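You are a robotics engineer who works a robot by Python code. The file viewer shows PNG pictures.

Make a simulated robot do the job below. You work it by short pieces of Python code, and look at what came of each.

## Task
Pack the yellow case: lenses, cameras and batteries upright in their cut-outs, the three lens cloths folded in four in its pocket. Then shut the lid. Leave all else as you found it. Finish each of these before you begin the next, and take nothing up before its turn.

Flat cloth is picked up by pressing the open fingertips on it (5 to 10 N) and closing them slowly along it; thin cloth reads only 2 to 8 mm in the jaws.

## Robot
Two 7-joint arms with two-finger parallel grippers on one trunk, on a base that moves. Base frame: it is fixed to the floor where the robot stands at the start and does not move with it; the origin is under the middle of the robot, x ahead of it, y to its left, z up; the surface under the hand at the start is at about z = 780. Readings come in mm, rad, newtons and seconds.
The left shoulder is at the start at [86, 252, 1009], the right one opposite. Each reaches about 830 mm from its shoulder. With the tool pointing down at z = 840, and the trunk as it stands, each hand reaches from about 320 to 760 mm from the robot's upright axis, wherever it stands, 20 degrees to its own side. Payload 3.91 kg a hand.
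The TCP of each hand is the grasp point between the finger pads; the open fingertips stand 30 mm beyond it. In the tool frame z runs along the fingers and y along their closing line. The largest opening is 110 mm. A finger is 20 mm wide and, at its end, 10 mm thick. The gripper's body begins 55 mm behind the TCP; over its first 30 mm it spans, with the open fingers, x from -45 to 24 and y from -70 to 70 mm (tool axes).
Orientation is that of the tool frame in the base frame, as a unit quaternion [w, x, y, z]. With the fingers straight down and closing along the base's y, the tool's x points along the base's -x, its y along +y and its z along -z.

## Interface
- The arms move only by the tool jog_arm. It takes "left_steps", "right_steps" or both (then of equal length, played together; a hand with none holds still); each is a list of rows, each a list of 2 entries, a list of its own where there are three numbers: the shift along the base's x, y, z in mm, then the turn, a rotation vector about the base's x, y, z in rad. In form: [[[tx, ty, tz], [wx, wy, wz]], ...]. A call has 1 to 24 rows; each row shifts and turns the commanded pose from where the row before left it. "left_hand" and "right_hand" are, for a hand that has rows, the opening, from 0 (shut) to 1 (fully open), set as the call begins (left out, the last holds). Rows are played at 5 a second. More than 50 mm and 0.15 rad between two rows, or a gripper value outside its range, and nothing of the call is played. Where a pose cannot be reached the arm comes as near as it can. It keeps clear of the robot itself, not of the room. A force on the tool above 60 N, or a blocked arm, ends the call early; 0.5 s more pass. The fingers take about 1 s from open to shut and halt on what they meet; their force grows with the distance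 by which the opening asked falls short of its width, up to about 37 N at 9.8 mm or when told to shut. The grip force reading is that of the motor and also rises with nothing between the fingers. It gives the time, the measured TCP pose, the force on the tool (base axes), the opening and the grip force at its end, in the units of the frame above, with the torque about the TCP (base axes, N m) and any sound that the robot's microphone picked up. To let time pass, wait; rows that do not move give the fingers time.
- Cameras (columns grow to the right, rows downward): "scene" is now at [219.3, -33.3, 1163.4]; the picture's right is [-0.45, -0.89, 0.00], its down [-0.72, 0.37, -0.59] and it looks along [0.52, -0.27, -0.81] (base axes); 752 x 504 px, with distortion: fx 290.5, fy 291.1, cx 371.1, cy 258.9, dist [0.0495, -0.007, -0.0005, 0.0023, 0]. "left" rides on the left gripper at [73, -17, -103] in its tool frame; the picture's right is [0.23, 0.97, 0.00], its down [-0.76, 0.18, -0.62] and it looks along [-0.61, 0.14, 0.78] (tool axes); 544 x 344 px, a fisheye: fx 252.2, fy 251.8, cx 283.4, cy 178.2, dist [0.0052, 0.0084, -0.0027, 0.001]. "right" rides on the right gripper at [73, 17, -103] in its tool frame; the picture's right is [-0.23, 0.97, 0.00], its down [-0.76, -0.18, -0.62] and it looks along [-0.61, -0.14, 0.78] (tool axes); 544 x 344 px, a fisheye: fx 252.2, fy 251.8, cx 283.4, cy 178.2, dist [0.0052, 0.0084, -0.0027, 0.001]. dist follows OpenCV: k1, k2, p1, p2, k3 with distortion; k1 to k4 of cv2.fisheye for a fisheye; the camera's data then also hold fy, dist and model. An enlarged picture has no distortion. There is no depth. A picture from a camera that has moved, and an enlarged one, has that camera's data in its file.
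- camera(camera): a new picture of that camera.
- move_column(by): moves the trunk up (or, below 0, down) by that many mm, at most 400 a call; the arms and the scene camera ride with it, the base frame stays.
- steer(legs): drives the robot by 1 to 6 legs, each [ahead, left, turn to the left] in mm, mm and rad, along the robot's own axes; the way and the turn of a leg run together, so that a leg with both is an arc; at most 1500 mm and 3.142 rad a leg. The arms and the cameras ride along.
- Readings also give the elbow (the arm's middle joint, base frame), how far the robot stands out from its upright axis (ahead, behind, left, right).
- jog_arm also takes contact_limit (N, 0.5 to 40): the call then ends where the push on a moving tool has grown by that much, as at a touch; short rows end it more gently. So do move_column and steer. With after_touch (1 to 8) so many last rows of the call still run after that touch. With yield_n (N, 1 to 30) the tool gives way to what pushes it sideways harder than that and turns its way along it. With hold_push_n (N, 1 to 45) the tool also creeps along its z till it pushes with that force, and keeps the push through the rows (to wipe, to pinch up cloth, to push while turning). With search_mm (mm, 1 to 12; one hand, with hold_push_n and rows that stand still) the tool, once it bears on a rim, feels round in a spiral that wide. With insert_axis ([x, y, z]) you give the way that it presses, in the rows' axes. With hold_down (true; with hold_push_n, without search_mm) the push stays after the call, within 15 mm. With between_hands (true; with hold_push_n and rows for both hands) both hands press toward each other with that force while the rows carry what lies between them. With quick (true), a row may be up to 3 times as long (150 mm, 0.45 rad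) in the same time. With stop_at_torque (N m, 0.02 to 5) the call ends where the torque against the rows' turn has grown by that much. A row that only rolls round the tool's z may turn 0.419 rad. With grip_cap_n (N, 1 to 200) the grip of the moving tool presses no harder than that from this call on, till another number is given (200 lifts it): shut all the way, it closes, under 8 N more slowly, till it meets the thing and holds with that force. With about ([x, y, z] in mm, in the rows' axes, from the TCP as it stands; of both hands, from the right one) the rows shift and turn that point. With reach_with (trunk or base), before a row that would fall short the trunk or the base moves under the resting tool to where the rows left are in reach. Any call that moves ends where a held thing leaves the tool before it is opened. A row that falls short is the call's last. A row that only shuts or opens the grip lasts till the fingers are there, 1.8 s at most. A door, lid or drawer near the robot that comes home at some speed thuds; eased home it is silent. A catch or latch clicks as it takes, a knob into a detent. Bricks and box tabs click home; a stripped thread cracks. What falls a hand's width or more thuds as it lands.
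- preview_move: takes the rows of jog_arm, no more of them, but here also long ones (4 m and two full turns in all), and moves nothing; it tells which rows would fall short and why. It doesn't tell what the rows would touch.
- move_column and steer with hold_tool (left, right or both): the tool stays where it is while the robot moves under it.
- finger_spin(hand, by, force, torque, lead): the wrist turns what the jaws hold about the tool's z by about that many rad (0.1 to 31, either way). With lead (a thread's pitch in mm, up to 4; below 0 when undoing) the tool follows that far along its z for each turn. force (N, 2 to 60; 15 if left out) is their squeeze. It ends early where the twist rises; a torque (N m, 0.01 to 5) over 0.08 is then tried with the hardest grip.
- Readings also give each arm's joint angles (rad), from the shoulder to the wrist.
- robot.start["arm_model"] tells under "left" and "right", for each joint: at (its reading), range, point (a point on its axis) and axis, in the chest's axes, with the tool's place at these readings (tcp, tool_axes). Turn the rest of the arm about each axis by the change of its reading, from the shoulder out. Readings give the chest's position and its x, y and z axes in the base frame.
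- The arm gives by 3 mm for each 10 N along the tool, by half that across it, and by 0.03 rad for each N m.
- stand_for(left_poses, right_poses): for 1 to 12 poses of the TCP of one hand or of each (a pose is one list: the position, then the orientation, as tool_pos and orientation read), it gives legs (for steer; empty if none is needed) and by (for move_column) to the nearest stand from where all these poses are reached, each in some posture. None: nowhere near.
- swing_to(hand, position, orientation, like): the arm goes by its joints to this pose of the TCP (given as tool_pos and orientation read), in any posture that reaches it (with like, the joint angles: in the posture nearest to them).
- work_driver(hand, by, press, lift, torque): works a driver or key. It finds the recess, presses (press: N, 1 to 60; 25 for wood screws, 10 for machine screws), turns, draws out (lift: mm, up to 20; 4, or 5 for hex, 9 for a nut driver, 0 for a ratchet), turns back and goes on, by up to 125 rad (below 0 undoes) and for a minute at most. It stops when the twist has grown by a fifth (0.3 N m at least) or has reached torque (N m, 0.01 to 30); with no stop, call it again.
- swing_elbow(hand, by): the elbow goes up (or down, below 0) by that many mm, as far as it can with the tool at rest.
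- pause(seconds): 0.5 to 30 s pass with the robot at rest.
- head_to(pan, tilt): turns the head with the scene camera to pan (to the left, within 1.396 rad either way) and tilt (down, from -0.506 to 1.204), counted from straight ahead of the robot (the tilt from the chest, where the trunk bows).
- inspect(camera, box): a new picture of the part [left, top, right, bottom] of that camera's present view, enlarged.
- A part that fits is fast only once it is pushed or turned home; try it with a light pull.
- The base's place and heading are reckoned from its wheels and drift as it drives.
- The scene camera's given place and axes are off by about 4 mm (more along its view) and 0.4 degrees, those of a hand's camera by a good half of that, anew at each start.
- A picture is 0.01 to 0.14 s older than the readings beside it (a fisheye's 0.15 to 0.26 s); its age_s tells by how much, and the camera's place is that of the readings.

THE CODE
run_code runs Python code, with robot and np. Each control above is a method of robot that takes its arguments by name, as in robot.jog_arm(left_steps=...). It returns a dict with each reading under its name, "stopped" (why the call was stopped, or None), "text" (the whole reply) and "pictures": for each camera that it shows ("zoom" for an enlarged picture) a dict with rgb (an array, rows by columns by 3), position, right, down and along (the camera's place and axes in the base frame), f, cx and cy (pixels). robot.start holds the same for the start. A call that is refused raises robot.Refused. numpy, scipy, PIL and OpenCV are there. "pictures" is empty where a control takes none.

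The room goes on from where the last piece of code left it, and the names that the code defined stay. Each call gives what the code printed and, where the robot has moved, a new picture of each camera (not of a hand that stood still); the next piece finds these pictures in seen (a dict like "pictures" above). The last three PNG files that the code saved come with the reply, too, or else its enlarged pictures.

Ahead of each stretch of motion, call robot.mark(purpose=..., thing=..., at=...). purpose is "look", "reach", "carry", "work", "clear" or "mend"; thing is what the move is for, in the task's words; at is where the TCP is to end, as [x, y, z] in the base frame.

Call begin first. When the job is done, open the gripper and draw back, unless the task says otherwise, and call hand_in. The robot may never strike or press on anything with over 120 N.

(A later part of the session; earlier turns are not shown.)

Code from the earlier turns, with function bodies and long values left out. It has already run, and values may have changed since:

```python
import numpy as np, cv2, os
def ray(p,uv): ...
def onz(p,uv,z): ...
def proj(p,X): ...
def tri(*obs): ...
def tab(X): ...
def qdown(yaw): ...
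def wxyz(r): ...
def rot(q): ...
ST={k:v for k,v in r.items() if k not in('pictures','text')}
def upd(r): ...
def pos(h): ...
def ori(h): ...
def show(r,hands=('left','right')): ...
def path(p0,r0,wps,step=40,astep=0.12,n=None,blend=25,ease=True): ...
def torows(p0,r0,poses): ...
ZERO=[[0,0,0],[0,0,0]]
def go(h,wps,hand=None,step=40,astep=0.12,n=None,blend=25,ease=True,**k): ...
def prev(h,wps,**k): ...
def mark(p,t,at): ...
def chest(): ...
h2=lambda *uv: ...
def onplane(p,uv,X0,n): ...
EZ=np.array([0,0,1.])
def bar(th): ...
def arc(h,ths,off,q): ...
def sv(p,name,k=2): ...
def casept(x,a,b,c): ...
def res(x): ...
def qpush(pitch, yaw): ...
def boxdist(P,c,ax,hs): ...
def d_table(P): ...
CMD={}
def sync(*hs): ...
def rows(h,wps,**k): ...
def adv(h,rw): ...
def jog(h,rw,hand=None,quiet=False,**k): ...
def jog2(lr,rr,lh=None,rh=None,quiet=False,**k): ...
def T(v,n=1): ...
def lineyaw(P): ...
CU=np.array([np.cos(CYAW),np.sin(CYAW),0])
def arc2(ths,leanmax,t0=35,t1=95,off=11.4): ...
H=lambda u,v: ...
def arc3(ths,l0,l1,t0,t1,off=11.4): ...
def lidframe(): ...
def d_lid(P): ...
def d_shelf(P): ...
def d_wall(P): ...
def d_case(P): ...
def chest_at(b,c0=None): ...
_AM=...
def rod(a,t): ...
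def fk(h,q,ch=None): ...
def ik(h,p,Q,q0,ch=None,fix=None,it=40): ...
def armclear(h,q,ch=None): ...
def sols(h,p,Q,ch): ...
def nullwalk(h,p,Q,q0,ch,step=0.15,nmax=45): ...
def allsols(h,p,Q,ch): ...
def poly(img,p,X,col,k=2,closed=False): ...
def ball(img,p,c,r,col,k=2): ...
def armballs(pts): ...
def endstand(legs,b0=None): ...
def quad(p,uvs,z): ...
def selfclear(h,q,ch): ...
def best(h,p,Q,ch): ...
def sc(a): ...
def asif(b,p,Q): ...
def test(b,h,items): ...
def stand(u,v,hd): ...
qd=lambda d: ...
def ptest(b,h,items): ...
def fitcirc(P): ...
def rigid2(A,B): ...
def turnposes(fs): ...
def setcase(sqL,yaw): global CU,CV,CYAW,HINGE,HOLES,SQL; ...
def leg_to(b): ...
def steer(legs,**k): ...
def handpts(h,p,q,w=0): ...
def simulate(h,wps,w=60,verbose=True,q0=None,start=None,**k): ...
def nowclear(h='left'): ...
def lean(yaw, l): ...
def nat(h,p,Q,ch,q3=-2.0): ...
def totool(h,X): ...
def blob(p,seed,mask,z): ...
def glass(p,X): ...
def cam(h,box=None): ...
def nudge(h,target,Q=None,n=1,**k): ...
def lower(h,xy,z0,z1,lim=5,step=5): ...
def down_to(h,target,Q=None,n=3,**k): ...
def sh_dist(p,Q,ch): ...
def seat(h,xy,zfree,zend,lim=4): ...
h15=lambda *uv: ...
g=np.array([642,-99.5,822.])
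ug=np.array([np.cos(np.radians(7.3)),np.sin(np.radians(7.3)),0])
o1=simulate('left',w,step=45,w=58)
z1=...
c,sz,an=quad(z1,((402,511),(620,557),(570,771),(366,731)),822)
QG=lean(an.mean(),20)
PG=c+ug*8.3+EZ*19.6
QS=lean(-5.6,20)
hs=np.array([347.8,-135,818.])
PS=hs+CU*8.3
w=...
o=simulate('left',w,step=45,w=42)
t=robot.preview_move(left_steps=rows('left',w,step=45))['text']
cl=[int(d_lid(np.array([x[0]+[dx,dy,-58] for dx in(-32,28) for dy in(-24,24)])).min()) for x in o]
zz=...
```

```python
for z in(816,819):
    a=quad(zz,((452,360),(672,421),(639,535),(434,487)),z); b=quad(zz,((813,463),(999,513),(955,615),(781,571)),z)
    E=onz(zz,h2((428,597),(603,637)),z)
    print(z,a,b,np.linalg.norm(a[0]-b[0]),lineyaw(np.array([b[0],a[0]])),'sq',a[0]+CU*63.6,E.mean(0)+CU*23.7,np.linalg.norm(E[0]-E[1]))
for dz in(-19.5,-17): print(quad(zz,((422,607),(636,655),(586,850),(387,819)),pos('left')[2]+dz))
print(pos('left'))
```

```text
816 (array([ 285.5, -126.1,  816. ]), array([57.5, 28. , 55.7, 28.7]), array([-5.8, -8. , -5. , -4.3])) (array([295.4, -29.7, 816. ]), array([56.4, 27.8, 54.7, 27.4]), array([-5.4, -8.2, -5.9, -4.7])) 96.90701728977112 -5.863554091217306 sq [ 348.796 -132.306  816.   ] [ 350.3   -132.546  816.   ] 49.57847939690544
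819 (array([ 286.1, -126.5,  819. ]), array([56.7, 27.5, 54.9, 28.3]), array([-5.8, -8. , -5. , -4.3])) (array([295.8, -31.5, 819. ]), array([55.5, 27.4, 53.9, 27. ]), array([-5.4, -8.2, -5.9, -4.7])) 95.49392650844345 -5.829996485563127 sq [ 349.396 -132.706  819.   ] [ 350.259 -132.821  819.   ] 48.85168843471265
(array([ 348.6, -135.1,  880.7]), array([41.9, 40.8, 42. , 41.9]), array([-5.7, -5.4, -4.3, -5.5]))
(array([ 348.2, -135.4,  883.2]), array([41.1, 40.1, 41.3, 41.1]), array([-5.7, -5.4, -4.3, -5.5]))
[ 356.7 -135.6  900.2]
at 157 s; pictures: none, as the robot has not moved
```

```python
r=seat('left',(358.2,-133.0),880,848,lim=6)
if pos('left')[2]<857:
    mark("clear","camera",[368,-125,915])
    r=jog('left',[ZERO],hand=49/110)
    if ST['left_gripper_width']>46: r=go('left',[(CMD['left'][0]+EZ*32,None),((366,-120,925),None)],step=35,blend=8)
zz=cam('left',[150,0,430,210]); sv(zz,'a.png',1.5)
```

```text
t 159.7 stopped: stopped in row 7 (left hand): the force on the tool changed by as much as was asked; the commanded pose now lies on the row's line, as far along as the tool got
left [ 358.4 -133.   851.3] z [-0.339  0.037 -0.94 ] yaw -5.8 F [-0.5, 0.9, 1.1] T [-0.05, -0.07, -0.01] w 41.5 g 17.7 q [1.831, 1.403, -2.201, 2.26, 1.445, -1.204, 1.114] elb [342.8, 112.1, 1189.9]
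  > left joints allow a turn about the tool's z of: [4.014, -1.745]
  > stopped in row 7 (left hand): the force on the tool changed by as much as was asked; the commanded pose now lies on the row's line, as far along as the tool got
t 160.8 stopped: None
left [ 358.5 -133.1  851.5] z [-0.339  0.035 -0.94 ] yaw -5.8 F [0.2, -1.2, 3.4] T [-0.18, -0.08, 0.04] w 49.5 g 0.6 q [1.831, 1.405, -2.201, 2.26, 1.445, -1.203, 1.11] elb [342.8, 112.1, 1189.9]
  > left joints allow a turn about the tool's z of: [4.014, -1.745]
t 162.0 stopped: None
left [ 365.  -119.6  925. ] z [-0.339  0.037 -0.94 ] yaw -5.8 F [-0.1, 0.4, 0.3] T [-0.06, -0.02, 0.02] w 49.5 g 0.0 q [1.95, 1.564, -2.051, 2.358, 1.583, -1.449, 1.052] elb [301.0, 137.9, 1198.8]
  > left joints allow a turn about the tool's z of: [4.014, -1.92]
at 162 s; pictures: scene, left, a.png
```

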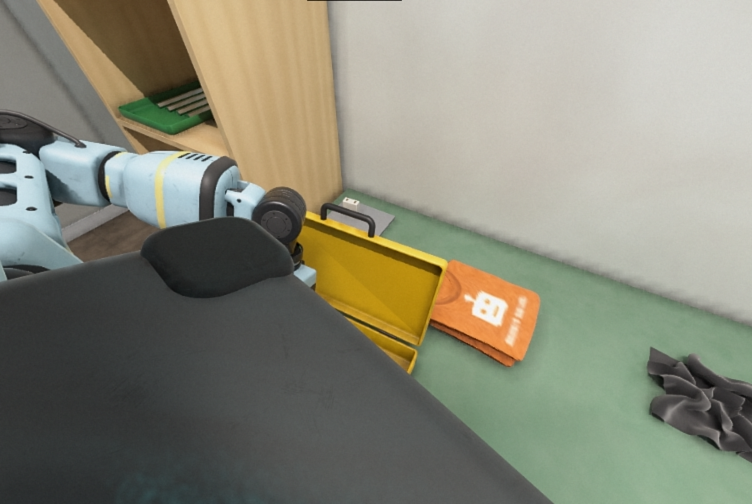

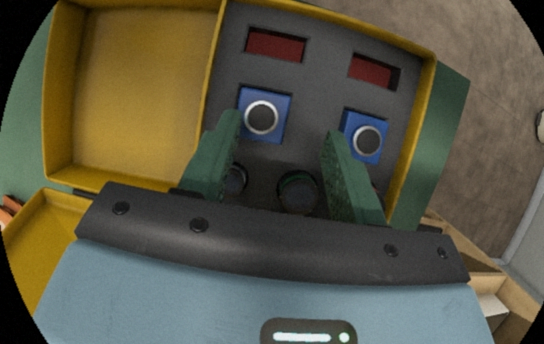

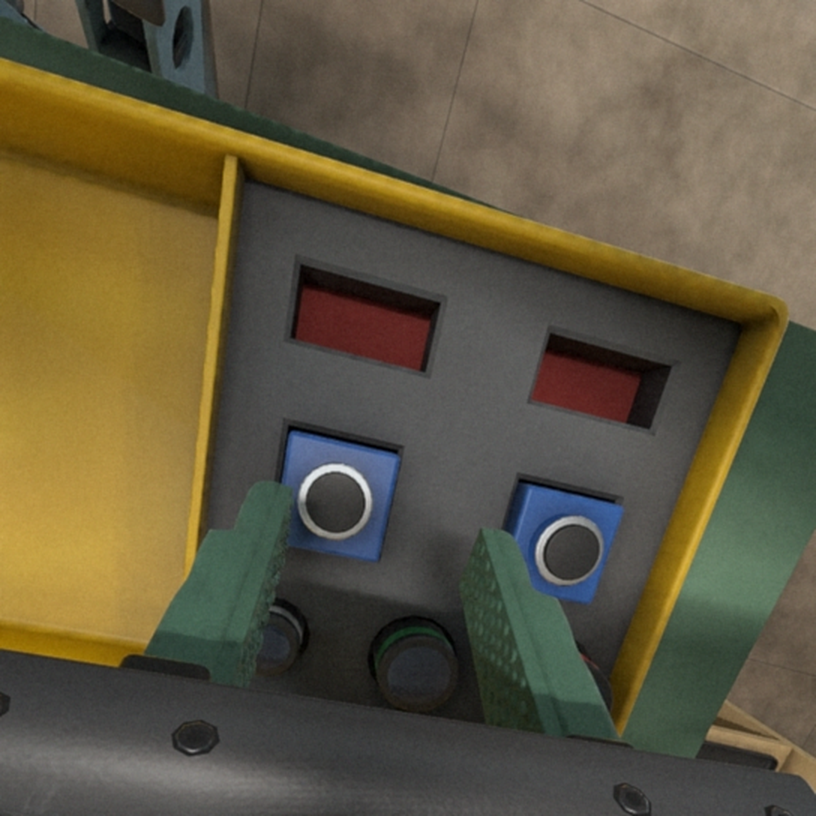

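```python
g=np.array([669,-34.5,828.]); QG=lean(-27.3,20); ug=np.array([np.cos(np.radians(-27.3)),np.sin(np.radians(-27.3)),0])
PG=g+ug*8.3+EZ*14
w=[((395,-65,1030),lean(-6,5)),((470,-35,1100),qd(-10)),((600,-45,1105),qd(-18)),((692,-46,1030),lean(-26,10)),((692,-46,960),QG),(PG-QG.apply([0,0,62])*[0.4,0.4,1],QG)]
o=simulate('left',w+[(PG,QG)],step=45,w=64); o1=simulate('left',w,step=45,w=64); t=robot.preview_move(left_steps=rows('left',w+[(PG,QG)],step=45))['text']; print(t)
print([(int(x[2]),int(x[4])) for x in o])
if 'every row' in t and min(min(x[2:6]) for x in o1)>18:
    mark("reach","battery",PG)
    r=go('left',w,hand=64/110,step=45); nowclear()
    z1=cam('left',[180,20,400,200]); sv(z1,'a.png')
    simulate('left',[(PG,QG)])
```

```text
ok True arm-lid 27 arm-shelf 61 hand-lid 39 hand-shelf 71 end elbow [ 453.  -36. 1143.] end clear [27. 92.] [ 1.63  0.84 -1.86  0.71  1.75 -1.48 -0.24]
ok True arm-lid 66 arm-shelf 61 hand-lid 39 hand-shelf 73 end elbow [ 452.  -22. 1174.] end clear [66. 89.] [ 1.76  0.89 -1.86  0.8   1.72 -1.58 -0.19]
every row is in reach
[(67, 57), (103, 67), (143, 76), (167, 78), (186, 57), (187, 40), (180, 39), (178, 52), (171, 66), (157, 86), (147, 112), (127, 110), (100, 91), (71, 73), (41, 76), (27, 80)]
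t 165.6 stopped: None
left [683.1 -41.6 899.8] z [-0.306  0.151 -0.94 ] yaw -27.2 F [0.2, 0.8, 0.6] T [-0.11, 0.0, 0.04] w 64.5 g 0.0 q [1.726, 0.897, -1.796, 0.805, 1.682, -1.595, -0.194] elb [450.1, -19.9, 1169.0]
  > left joints allow a turn about the tool's z of: [2.793, -3.142]
arm clear lid/shelf [63. 87.]
ok True arm-lid 24 arm-shelf 89 hand-lid 72 hand-shelf 71 end elbow [ 451.  -34. 1139.] end clear [25. 91.] [ 1.61  0.84 -1.8   0.71  1.7  -1.49 -0.23]
at 166 s; pictures: scene, left, a.png
```

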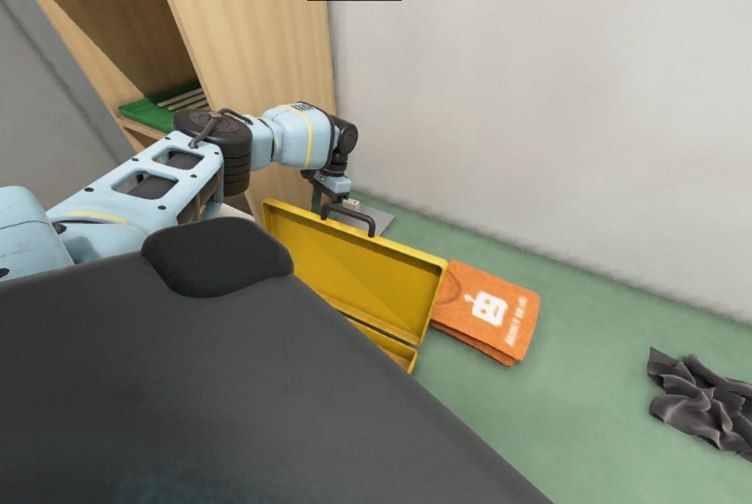

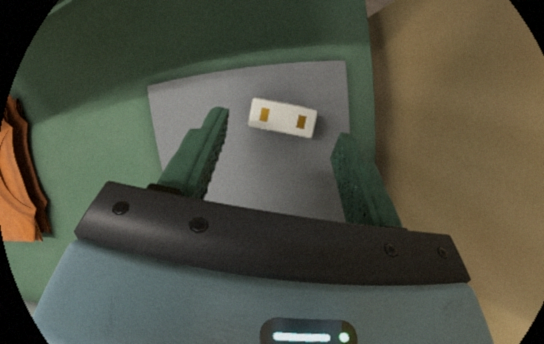

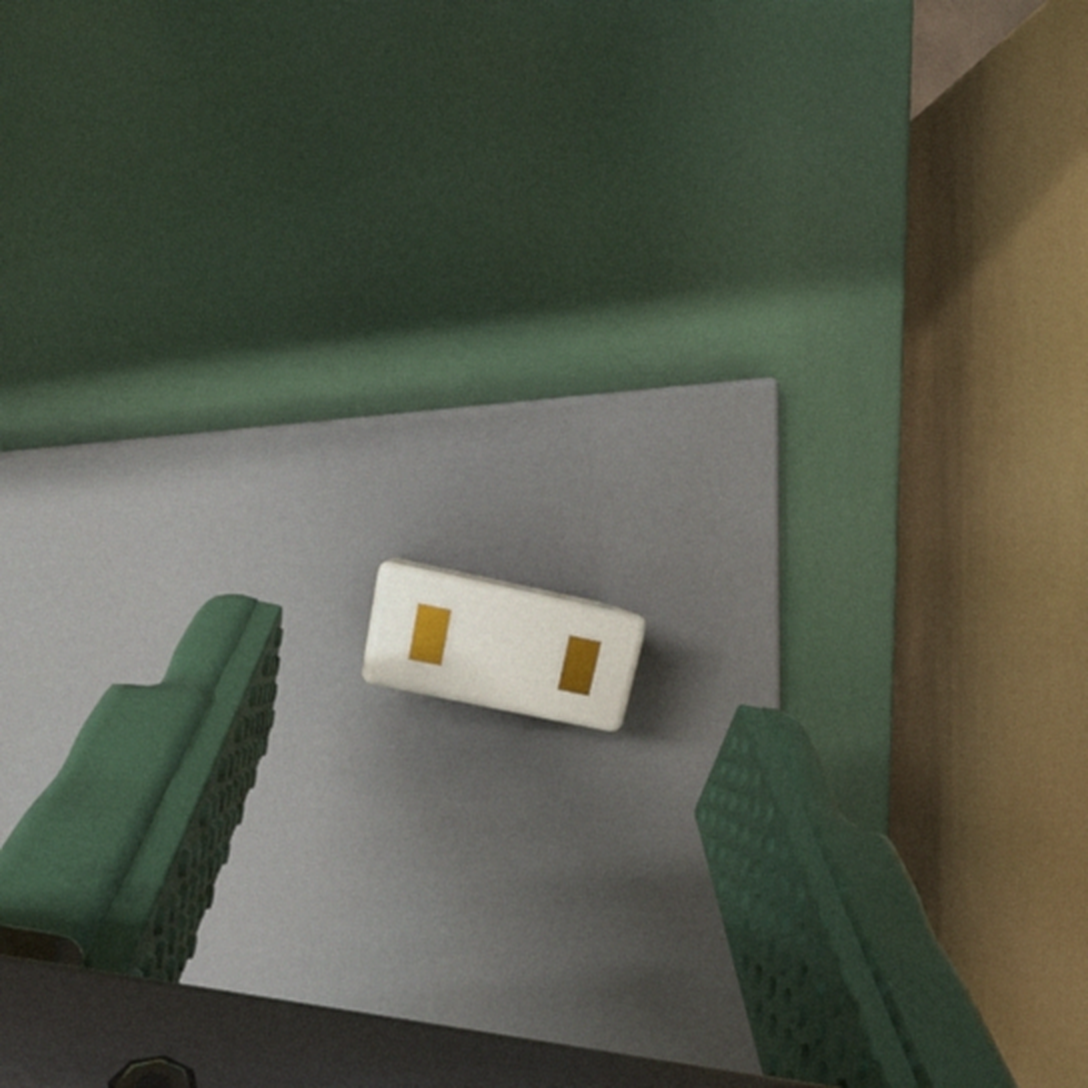

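```python
for z in(825,828,831): print(z,quad(z1,((379,559),(648,616),(620,733),(360,681)),z))
c,sz,an=quad(z1,((379,559),(648,616),(620,733),(360,681)),828)
yb=(an[0]+an[2])/2; QG=lean(yb,20); PG=c+ug*8+EZ*14.5
r=down_to('left',PG,QG); nowclear()
r=jog('left',[ZERO],hand=0,grip_cap_n=20)
QS=lean(-5.8,20); hs=np.array([296.3,-33,819.]); PS=hs+CU*8
w=[((688,-44,900),QG),((695,-46,1000),lean(-24,12)),((665,-45,1100),qd(-16)),((590,-35,1128),qd(-10)),((470,-15,1125),qd(-7)),((385,5,1040),qd(-6)),((325,-15,965),lean(-6,14)),((PS[0],PS[1],905),QS)]
o=simulate('left',w,step=45,w=50); t=robot.preview_move(left_steps=rows('left',w,step=45))['text']; print(t)
cl=[int(d_lid(np.array([x[0]+[dx,dy,-60] for dx in(-22,22) for dy in(-26,26)])).min()) for x in o]; print(cl)
if 46<ST['left_gripper_width']<52 and 'every row' in t and min(min(x[2:6]) for x in o)>15 and min(cl)>10:
    mark("carry","battery",PS+EZ*35)
    r=go('left',w,step=45)
    zz=cam('left',[150,10,430,220]); sv(zz,'a.png')
```

```text
825 (array([669. , -32.8, 825. ]), array([51.6, 22.8, 51.6, 22.5]), array([-26.4, -26.4, -26.7, -26.4]))
828 (array([668.7, -33. , 828. ]), array([50.8, 22.4, 50.8, 22.2]), array([-26.4, -26.4, -26.7, -26.4]))
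831 (array([668.4, -33.1, 831. ]), array([50. , 22.1, 50. , 21.8]), array([-26.4, -26.4, -26.7, -26.4]))
t 166.6 stopped: None
left [675.6 -36.7 842.1] z [-0.305  0.157 -0.939] yaw -26.5 F [-0.1, 0.8, 0.4] T [-0.12, -0.03, 0.03] w 64.5 g 0.0 q [1.599, 0.846, -1.772, 0.712, 1.682, -1.499, -0.218] elb [449.9, -32.1, 1138.3]
  > left joints allow a turn about the tool's z of: [2.793, -3.142]
arm clear lid/shelf [24. 91.]
t 167.8 stopped: None
left [675.7 -36.9 842.2] z [-0.303  0.157 -0.94 ] yaw -26.6 F [0.1, 0.8, 0.4] T [-0.09, -0.03, 0.03] w 49.5 g 16.7 q [1.599, 0.848, -1.772, 0.714, 1.681, -1.499, -0.216] elb [449.9, -32.1, 1138.3]
  > left joints allow a turn about the tool's z of: [2.793, -3.142]
ok True arm-lid 38 arm-shelf 56 hand-lid 63 hand-shelf 71 end elbow [ 167.  172. 1179.] end clear [108. 251.] [ 2.02  1.98 -2.2   2.43  1.39 -1.54  0.76]
every row is in reach
[179, 172, 162, 150, 128, 106, 81, 52, 38, 38, 34, 52, 72, 91, 106, 118, 121, 126]
t 169.2 stopped: stopped in row 4 (left hand): the held thing left the tool; the commanded pose is now the measured one
left [692.  -45.2 990.4] z [-0.203  0.086 -0.975] yaw -24.0 F [-0.1, 0.8, 0.4] T [-0.11, -0.02, 0.02] w 31.2 g 0.0 q [1.909, 1.028, -1.749, 1.007, 1.658, -1.669, -0.066] elb [434.0, 16.9, 1210.7]
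  > left joints allow a turn about the tool's z of: [2.793, -2.967]
  > stopped in row 4 (left hand): the held thing left the tool; the commanded pose is now the measured one
at 169 s; pictures: scene, left, a.png
```

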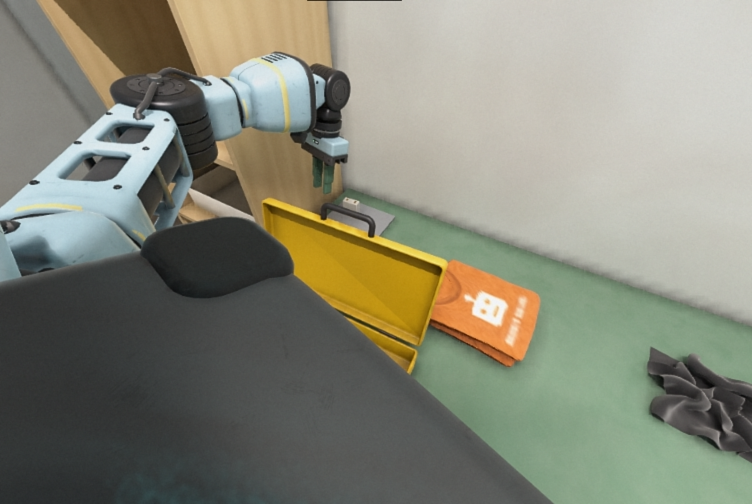

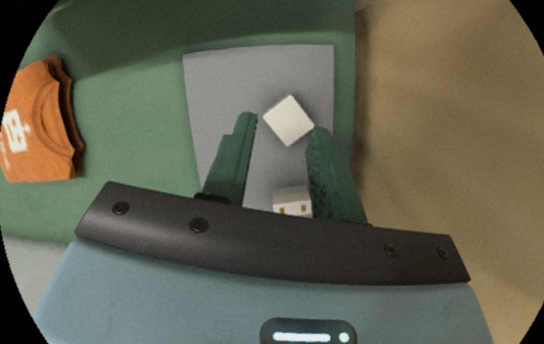

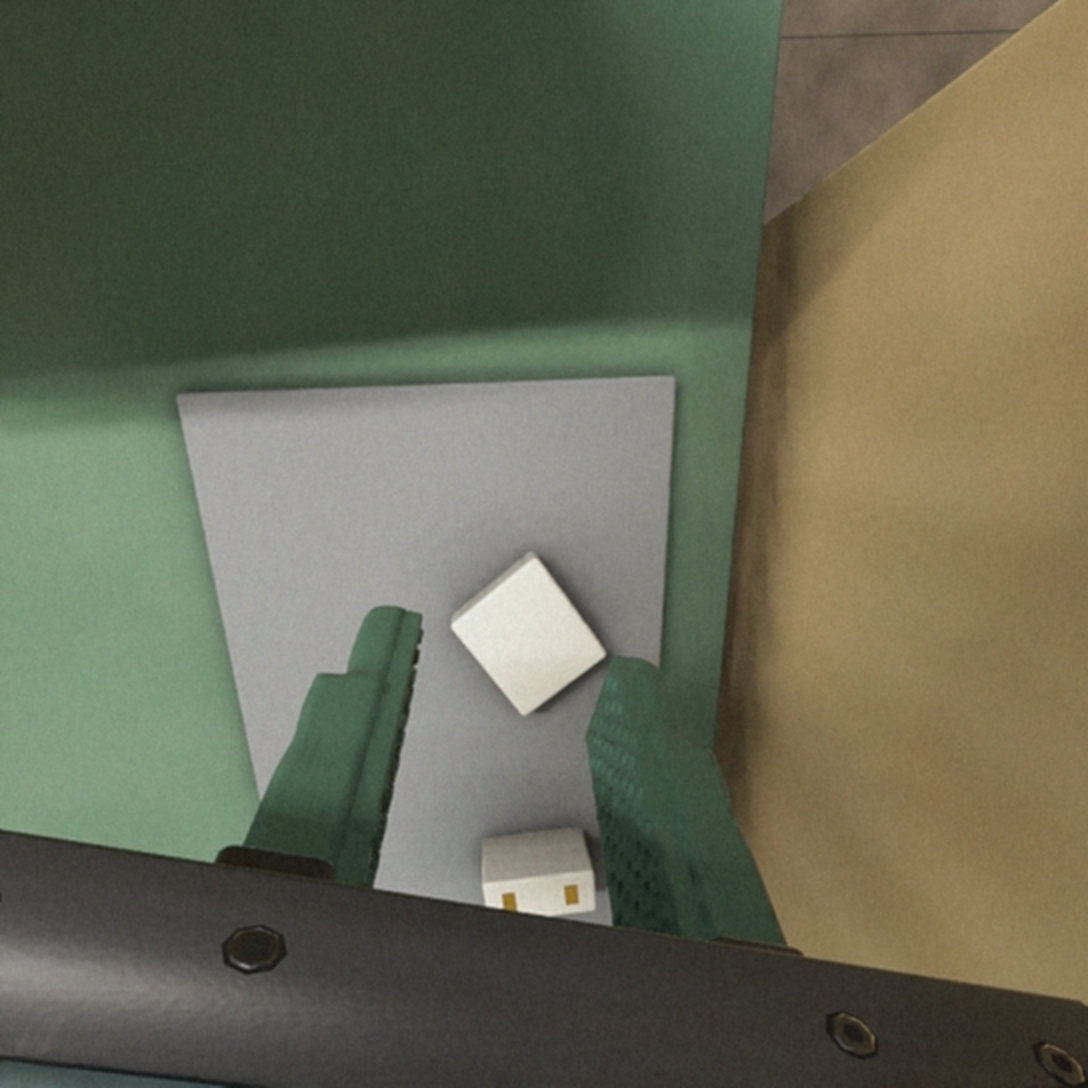

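```python
print(r['text'][-400:])
zb=cam('left',[255,88,325,152]); sv(zb,'a.png')
print(quad(zz,((533,553),(606,656),(526,715),(451,623)),810),onz(zz,h2((533,553),(606,656),(526,715),(451,623)),810),zz['position'])
zs=cam('scene',[310,185,400,245]); sv(zs,'b.png',1.5)
```

```text
, -2.967]
trunk travel left (down, up): [-466.0, 48.0]
robot x, y, heading: [20.4, -377.9, -0.38]
stands out: [580.0, 280.0, 620.0, 640.0]
chest position: [39.4, -387.0, 1217.1]
chest axes: [[0.8836, -0.3538, -0.3068], [0.3717, 0.9283, 0.0], [0.2849, -0.114, 0.9518]]
head pan, tilt: [0.752, 0.85]
stopped in row 4 (left hand): the held thing left the tool; the commanded pose is now the measured one
(array([716. , -33.3, 810. ]), array([51. , 41.4, 49.7, 42.1]), array([25.8, 26. , 26.6, 27.9])) [[683.556 -25.838 810.   ]
 [729.495  -3.585 810.   ]
 [747.667 -40.764 810.   ]
 [703.223 -63.031 810.   ]] [ 643.56   -40.392 1105.878]
at 170 s; pictures: a.png, b.png
```

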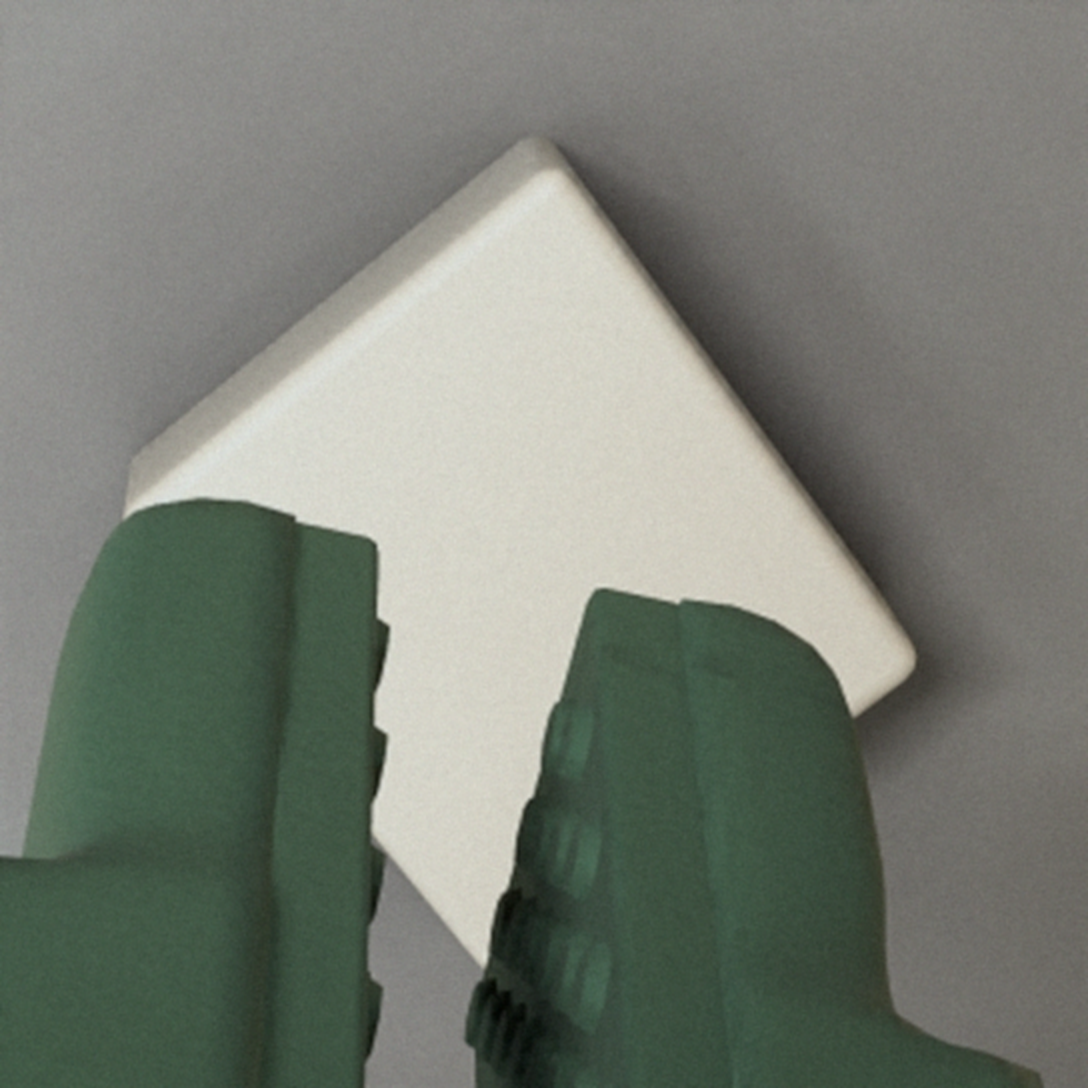

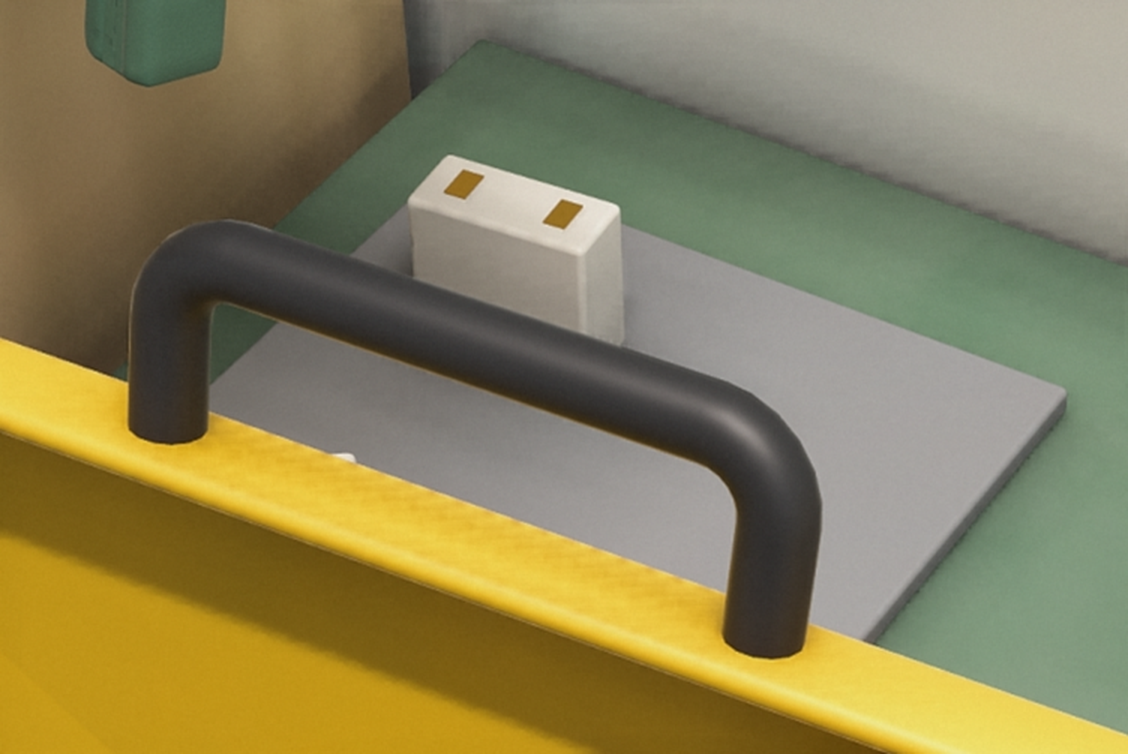

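```python
g=np.array([716,-33.3,810.]); QG=qd(26.3)
w=[((712,-36,930),qd(10)),((716,-33.3,875),QG)]
o=simulate('left',w+[((716,-33.3,823),QG)],w=56)
S=sorted(nullwalk('left',*CMD['left'],np.array(ST['left_joint angles']),chest(),step=0.2),key=lambda q:q[2])
for q in S[:8]:
    o=simulate('left',w+[((716,-33.3,823),QG)],q0=q,verbose=False); print(q.round(2),fk('left',q)[2][3].round(0),[int(min(x[i] for x in o)) for i in(2,3)])
```

```text
ok True arm-lid 11 arm-shelf 50 hand-lid 72 hand-shelf 55 end elbow [ 436.   -2. 1138.] end clear [11. 61.] [ 1.57  0.95 -1.75  0.81  1.74 -1.13  0.68]
[ 2.27  0.9  -2.51  1.01  2.11 -1.42 -0.14] [ 442.   -8. 1271.] [35, 61]
[ 2.21  0.94 -2.36  1.01  2.01 -1.47 -0.12] [ 440.    0. 1259.] [30, 58]
[ 2.14  0.97 -2.21  1.01  1.91 -1.52 -0.1 ] [ 438.    6. 1247.] [26, 55]
[ 2.07  1.   -2.06  1.01  1.82 -1.57 -0.08] [ 437.   11. 1235.] [22, 53]
[ 1.99  1.02 -1.9   1.01  1.74 -1.62 -0.07] [ 435.   15. 1223.] [17, 51]
[ 1.91  1.03 -1.75  1.01  1.66 -1.67 -0.07] [ 434.   17. 1211.] [11, 50]
[ 1.83  1.03 -1.59  1.01  1.58 -1.72 -0.06] [ 433.   18. 1199.] [4, 50]
[ 1.74  1.03 -1.44  1.01  1.49 -1.76 -0.06] [ 433.   18. 1187.] [-3, 50]
at 170 s; pictures: none, as the robot has not moved
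```

```python
mark("mend","battery",[716,-33,825])
r=upd(robot.swing_elbow(hand='left',by=45)); sync('left')
r=go('left',w,hand=58/110); nowclear()
z1=cam('left',[180,20,400,200]); sv(z1,'a.png')
o=simulate('left',[((716,-33.3,825),QG)])
```

```text
t 174.0 stopped: None
left [715.5 -32.9 874.4] z [ 0.002 -0.001 -1.   ] yaw 26.2 F [0.1, 0.5, 0.0] T [-0.09, 0.02, 0.0] w 57.5 g 0.1 q [1.862, 0.991, -2.121, 0.944, 1.92, -1.112, 0.712] elb [437.1, 10.1, 1191.1]
  > left joints allow a turn about the tool's z of: [3.665, -2.269]
arm clear lid/shelf [53. 58.]
ok True arm-lid 24 arm-shelf 59 hand-lid 93 hand-shelf 56 end elbow [ 444.  -10. 1160.] end clear [24. 63.] [ 1.72  0.92 -2.1   0.81  1.99 -1.04  0.65]
at 174 s; pictures: scene, left, a.png
```

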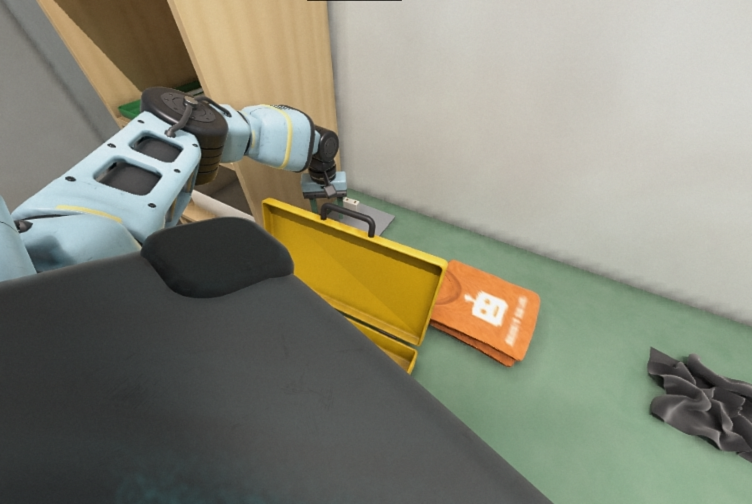

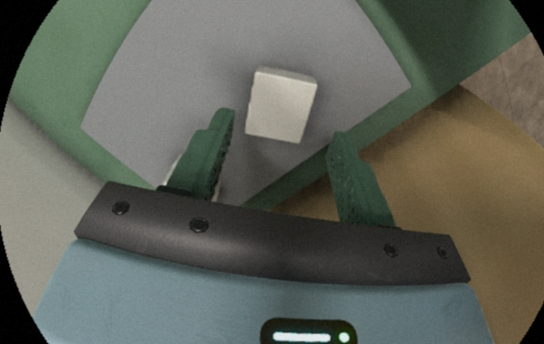

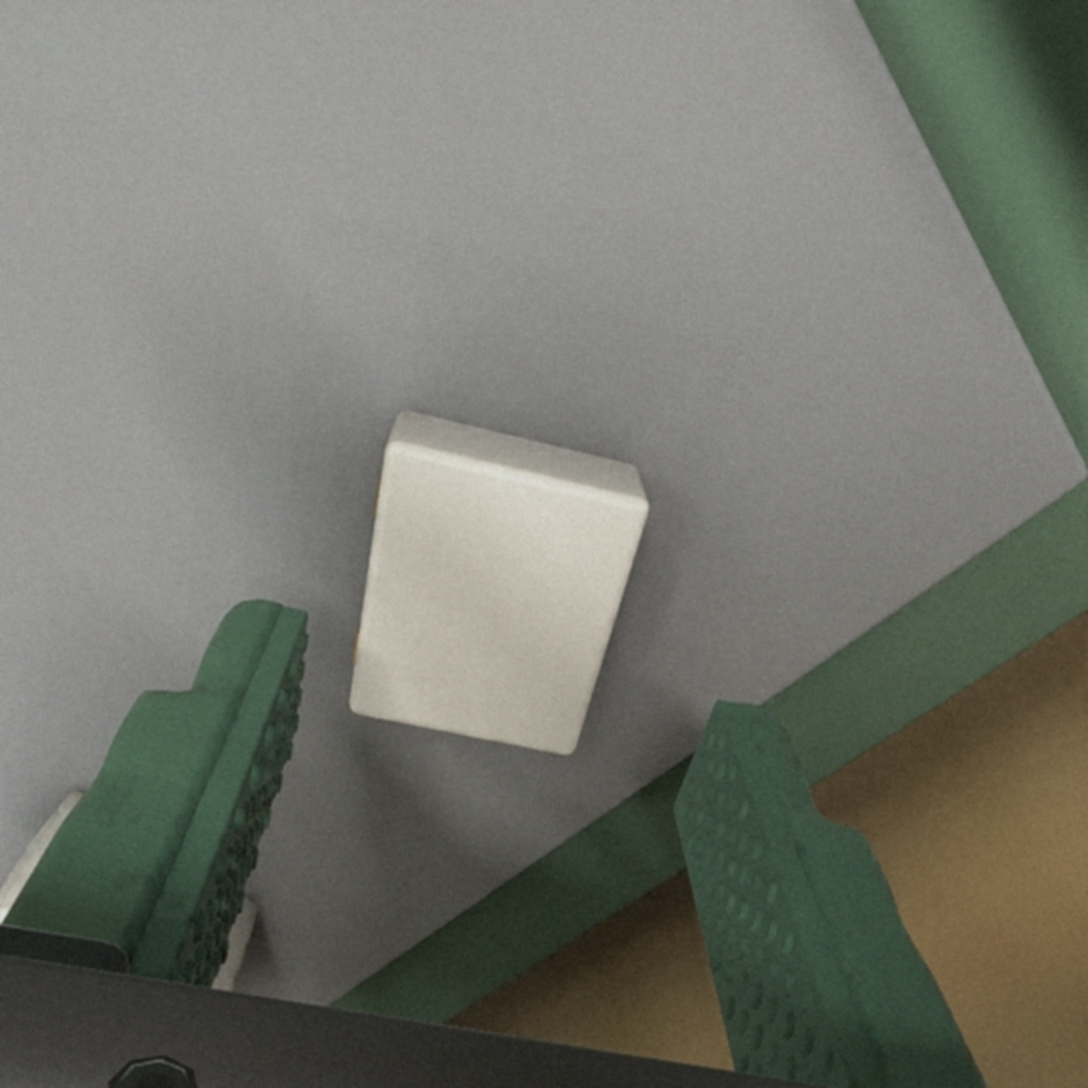

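```python
c,sz,an=quad(z1,((387,444),(651,502),(574,756),(349,711)),810); print(c,sz,an)
QG=qd(an.mean())
r=down_to('left',(c[0],c[1],825),QG); nowclear()
r=jog('left',[ZERO],hand=0,grip_cap_n=200)
SPOT=np.array([385,-500,782.]); QD=qd(-112)
w=[((716,-33,900),QG),((705,-45,1020),qd(20)),((640,-110,1135),qd(0)),((520,-290,1135),qd(-45)),((430,-440,1050),qd(-85)),((SPOT[0],SPOT[1],900),QD),((SPOT[0],SPOT[1],840),QD)]
o=simulate('left',w,step=48,astep=0.14,w=42); rw=rows('left',w,step=48,astep=0.14); print(len(rw)); t=robot.preview_move(left_steps=rows('left',w,step=48,astep=0.14,n=min(24,len(rw))))['text']; print(t)
cl=[int(d_lid(np.array([x[0]+[dx,dy,-38] for dx in(-30,30) for dy in(-30,30)])).min()) for x in o]; print(cl)
print([x[7].round(2) for x in o[-3:]], pos('right'))
```

```text
[716.1 -35.8 810. ] [43.3 48.9 43.5 48.2] [27.5 26.9 26.6 26.7]
t 175.0 stopped: None
left [716.  -35.7 825.4] z [ 0.    -0.002 -1.   ] yaw 26.7 F [0.2, 0.5, 0.3] T [-0.08, 0.04, 0.01] w 57.5 g 0.0 q [1.712, 0.92, -2.072, 0.817, 1.963, -1.044, 0.663] elb [444.0, -9.0, 1158.8]
  > left joints allow a turn about the tool's z of: [3.665, -2.443]
arm clear lid/shelf [23. 65.]
t 176.0 stopped: None
left [716.1 -35.6 825.4] z [ 0.002  0.    -1.   ] yaw 26.7 F [0.3, 0.6, 0.3] T [-0.09, 0.03, 0.0] w 43.5 g 37.1 q [1.714, 0.922, -2.072, 0.819, 1.963, -1.044, 0.663] elb [444.0, -9.0, 1158.8]
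  > left joints allow a turn about the tool's z of: [3.665, -2.443]
ok True arm-lid 16 arm-shelf 54 hand-lid 15 hand-shelf 57 end elbow [ 472. -245. 1181.] end clear [ 17. 320.] [ 1.84  0.2  -2.08  1.77  1.41 -1.07  0.05]
24
every row is in reach
[202, 187, 170, 151, 130, 108, 93, 78, 63, 45, 35, 30, 31, 38, 44, 28, 7, 12, 37, 55, 72, 89, 96, 102]
[array([ 1.96,  0.26, -2.  ,  1.88,  1.52, -1.15,  0.07]), array([ 1.88,  0.22, -2.06,  1.81,  1.44, -1.1 ,  0.06]), array([ 1.84,  0.2 , -2.08,  1.77,  1.41, -1.07,  0.05])] [ 187.5 -836.8  932.4]
at 176 s; pictures: scene, left
```

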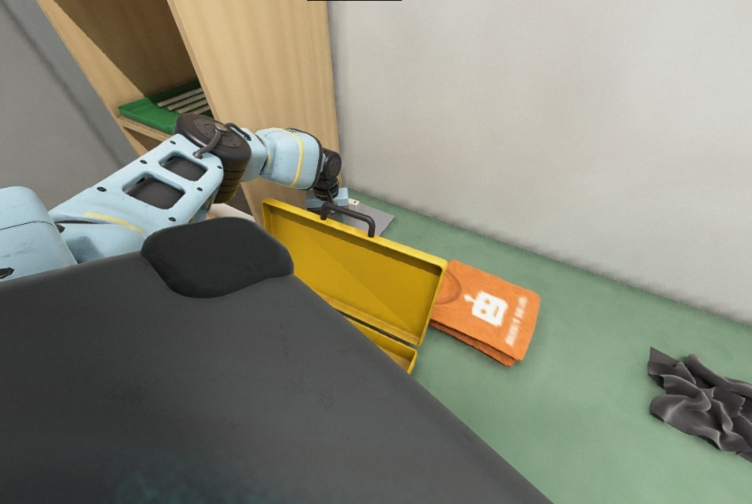

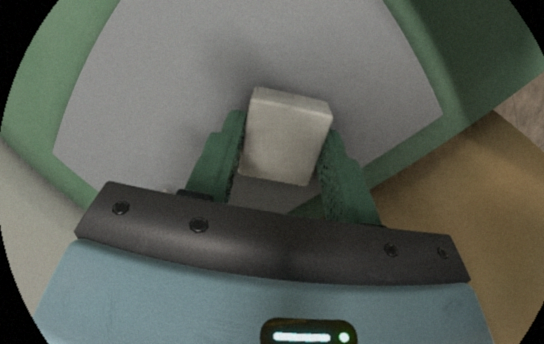

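```python
for SPOT in(np.array([355,-490,782.]),np.array([330,-470,782.])):
    w=[((716,-33,900),QG),((705,-45,1020),qd(20)),((640,-110,1138),qd(0)),((470,-260,1140),qd(-45)),((385,-410,1060),qd(-85)),((SPOT[0],SPOT[1],900),QD),((SPOT[0],SPOT[1],825),QD)]
    o=simulate('left',w,step=48,astep=0.14,w=42)
    print([int(d_lid(np.array([x[0]+[dx,dy,-38] for dx in(-30,30) for dy in(-30,30)])).min()) for x in o])
    QR=lean(-202,60); tt_=np.array([np.cos(np.radians(158)),np.sin(np.radians(158)),0])
    PR=SPOT+tt_*30+EZ*24
    w2=[(SPOT+EZ*110,QD),(PR+tt_*30+EZ*70,lean(-165,35)),(PR-QR.apply([0,0,45]),QR),(PR,QR)]
    o2=simulate('left',w2,q0=o[-1][7],start=(o[-1][0],QD),w=64)
    QI=lean(-185.8,-30); PI=np.array([296.3,-33,852])+CU*10
    w3=[(PR+EZ*100,QR),((300,-250,980),lean(-190,10)),(PI+EZ*60,QI),(PI,QI)]
    o3=simulate('left',w3,q0=o2[-1][7],start=(PR,QR),w=50)
    allw=[(x[0],q) for x,q in zip([o[3],o[7],o[12],o[17],o[-1]],[qd(22),qd(0),qd(-45),qd(-85),QD])]+w2+w3
    print(robot.preview_move(left_steps=torows(*CMD['left'],allw))['text'])
    print('table',d_table(handpts('left',PR,QR,64)).min())
```

```text
ok True arm-lid 22 arm-shelf 54 hand-lid 41 hand-shelf 57 end elbow [ 469. -252. 1175.] end clear [ 23. 328.] [ 1.82  0.18 -2.13  1.84  1.33 -1.05  0.17]
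[203, 188, 170, 152, 131, 109, 96, 79, 60, 41, 33, 39, 35, 34, 38, 41, 40, 53, 58, 59, 66, 78, 90, 98, 109]
ok False arm-lid 32 arm-shelf 317 hand-lid 57 hand-shelf 430 end elbow [ 399. -355. 1104.] end clear [ 41. 448.] [ 1.62 -0.22 -2.55  1.97  0.33 -1.86 -0.45]
ok False arm-lid 46 arm-shelf 149 hand-lid 16 hand-shelf 205 end elbow [ 230.  162. 1171.] end clear [ 57. 218.] [ 2.18  1.79 -2.55  2.22  1.46 -1.46 -2.39]
left hand would fall short: row 11, 12, 13 (row 11: joint 4 at its end (1 is at the shoulder); short by 170.0 mm and 0.628 rad; another posture of the arm reaches the last pose; with reach_with the robot looks for a place from which the rows are in reach)
table 2.3397459621555754
ok True arm-lid 34 arm-shelf 54 hand-lid 41 hand-shelf 57 end elbow [ 471. -247. 1176.] end clear [ 34. 323.] [ 1.83  0.19 -2.15  1.95  1.27 -1.05  0.29]
[203, 188, 170, 152, 131, 110, 97, 79, 60, 41, 33, 39, 35, 34, 38, 41, 40, 52, 59, 63, 70, 80, 87, 96, 107]
ok False arm-lid 33 arm-shelf 312 hand-lid 78 hand-shelf 458 end elbow [ 395. -348. 1082.] end clear [ 33. 446.] [ 1.55 -0.2  -2.55  2.03  0.29 -1.96 -0.46]
ok False arm-lid 35 arm-shelf 165 hand-lid 16 hand-shelf 205 end elbow [ 230.  162. 1171.] end clear [ 57. 218.] [ 2.18  1.79 -2.55  2.22  1.46 -1.46 -2.39]
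left hand would fall short: row 8, 11, 12, 13 (row 8: the arm would meet the robot's body; short by 8.0 mm and 0.122 rad; another posture of the arm reaches the last pose; with reach_with the robot looks for a place from which the rows are in reach)
table 2.3397459621555754
at 176 s; pictures: scene
```

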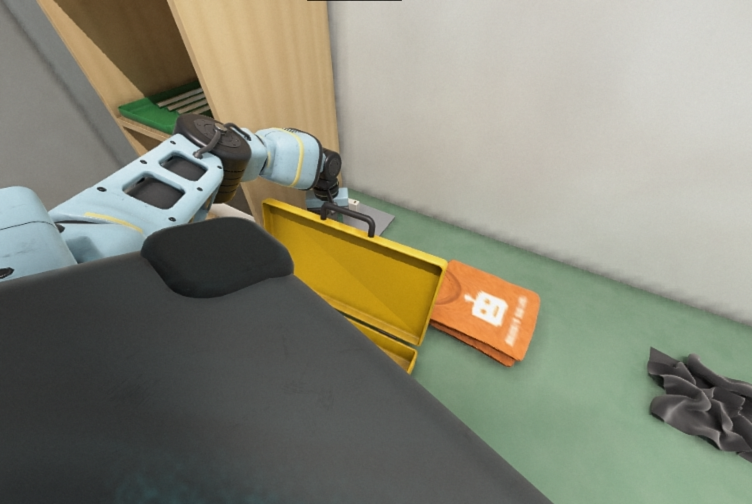

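```python
def chain(SPOT,t,al,verbose=False):
    QD=qd(t+90-360); tv=np.array([np.cos(np.radians(t)),np.sin(np.radians(t)),0])
    w=[((716,-33,900),QG),((705,-45,1020),qd(20)),((640,-110,1138),qd(-10)),((470,-260,1140),qd(-65)),((380,-430,1060),qd((t-270-65)/2-20)),((SPOT[0],SPOT[1],900),QD),((SPOT[0],SPOT[1],825),QD)]
    o=simulate('left',w,step=48,astep=0.14,w=42,verbose=verbose)
    QR=lean(t-360,al); PR=SPOT+tv*30+EZ*26
    w2=[(SPOT+EZ*100,QD),(PR+tv*25+EZ*75,lean(t-360+40,al*0.55)),(PR-QR.apply([0,0,45]),QR),(PR,QR)]
    o2=simulate('left',w2,q0=o[-1][7],start=(o[-1][0],QD),w=64,verbose=verbose)
    QI=lean(-185.8,al-90); PI=np.array([296.3,-33,852])+CU*10
    w3=[(PR+EZ*90,lean(t-360,al-15)),((345,-330,930),lean(-200,-5)),((335,-150,925),lean(-186,-22)),(PI+EZ*55,QI),(PI,QI)]
    o3=simulate('left',w3,q0=o2[-1][7],start=(PR,QR),w=50,verbose=verbose)
    A=o+o2+o3; Qs=np.array([x[7] for x in A]); rg=_AM['left']['rg']
    C,rr=armballs(fk('left',o2[-1][7])[2])
    return dict(ok=[sum(not x[1] for x in oo) for oo in(o,o2,o3)],lid=int(min(min(x[2],x[4]) for x in A)),case=int(min((d_case(C)-rr).min(),d_case(handpts('left',PR,QR,64)).min())),q=o2[-1][7].round(2),q2min=Qs[:,1].min().round(2)),w,w2,w3
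for SPOT in((345,-520),(385,-530),(300,-520)):
    for t in(105,120,135):
        print(SPOT,t,chain(np.array([*SPOT,782.]),t,55)[0])
```

```text
(345, -520) 105 {'ok': [0, 0, 0], 'lid': 6, 'case': 6, 'q': array([ 1.7 ,  0.31, -2.51,  2.09, -0.46, -0.97, -1.09]), 'q2min': np.float64(0.07)}
(345, -520) 120 {'ok': [0, 1, 0], 'lid': 5, 'case': 10, 'q': array([ 1.68,  0.14, -2.53,  2.11, -0.26, -1.31, -0.96]), 'q2min': np.float64(-0.16)}
(345, -520) 135 {'ok': [0, 3, 0], 'lid': 7, 'case': 21, 'q': array([ 1.68, -0.06, -2.55,  2.07,  0.01, -1.56, -0.74]), 'q2min': np.float64(-0.35)}
(385, -530) 105 {'ok': [0, 0, 0], 'lid': 7, 'case': 6, 'q': array([ 1.75,  0.32, -2.51,  2.  , -0.48, -0.84, -1.03]), 'q2min': np.float64(0.12)}
(385, -530) 120 {'ok': [0, 0, 0], 'lid': 7, 'case': 16, 'q': array([ 1.74,  0.17, -2.53,  2.04, -0.26, -1.17, -0.93]), 'q2min': np.float64(-0.0)}
(385, -530) 135 {'ok': [0, 1, 0], 'lid': 7, 'case': 23, 'q': array([ 1.74, -0.02, -2.55,  2.02,  0.  , -1.43, -0.75]), 'q2min': np.float64(-0.23)}
(300, -520) 105 {'ok': [0, 1, 0], 'lid': -2, 'case': 6, 'q': array([ 1.64,  0.23, -2.52,  2.14, -0.43, -1.12, -1.13]), 'q2min': np.float64(-0.12)}
(300, -520) 120 {'ok': [0, 2, 0], 'lid': 7, 'case': 14, 'q': array([ 1.62,  0.05, -2.54,  2.14, -0.23, -1.45, -0.97]), 'q2min': np.float64(-0.37)}
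(300, -520) 135 {'ok': [0, 2, 0], 'lid': 7, 'case': 23, 'q': array([ 1.62, -0.16, -2.55,  2.09,  0.06, -1.68, -0.72]), 'q2min': np.float64(-0.38)}
at 176 s; pictures: none, as the robot has not moved
```

```python
SPOT=np.array([380,-545,782.]); TA=118
res,w,w2,w3=chain(SPOT,TA,60,True); print(res)
o=simulate('left',w,step=48,astep=0.14,w=42,verbose=False); print([(int(x[2]),int(x[4])) for x in o])
print([int(d_lid(np.array([x[0]+[dx,dy,-38] for dx in(-30,30) for dy in(-30,30)])).min()) for x in o])
allw=[(np.array(p,float),q) for p,q in w+w2+w3]
print(robot.preview_move(left_steps=torows(*CMD['left'],allw))['text'])
```

```text
ok True arm-lid 27 arm-shelf 54 hand-lid 42 hand-shelf 57 end elbow [ 456. -284. 1161.] end clear [ 27. 362.] [ 1.77  0.08 -2.05  1.6   1.43 -1.09 -0.69]
ok True arm-lid 7 arm-shelf 309 hand-lid 45 hand-shelf 391 end elbow [ 461. -248. 1126.] end clear [  8. 327.] [ 1.7   0.16 -2.53  1.99 -0.37 -1.2  -0.91]
ok True arm-lid 25 arm-shelf 151 hand-lid 16 hand-shelf 205 end elbow [ 230.  162. 1171.] end clear [ 57. 218.] [ 2.18  1.79 -2.55  2.22  1.46 -1.46 -2.39]
{'ok': [0, 0, 0], 'lid': 7, 'case': 15, 'q': array([ 1.7 ,  0.16, -2.53,  1.99, -0.37, -1.2 , -0.91]), 'q2min': np.float64(-0.06)}
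[(36, 98), (65, 89), (95, 84), (126, 95), (152, 100), (170, 105), (181, 121), (195, 105), (200, 89), (195, 68), (191, 52), (190, 43), (191, 42), (194, 42), (199, 42), (200, 44), (195, 47), (190, 55), (184, 49), (179, 46), (176, 47), (175, 56), (174, 75), (167, 95), (139, 75), (109, 58), (87, 63), (65, 84), (40, 87), (27, 87)]
[202, 187, 170, 152, 132, 112, 101, 87, 74, 56, 41, 34, 36, 38, 34, 35, 36, 47, 42, 40, 49, 54, 60, 67, 75, 93, 116, 136, 143, 150]
every row is in reach
at 176 s; pictures: scene
```

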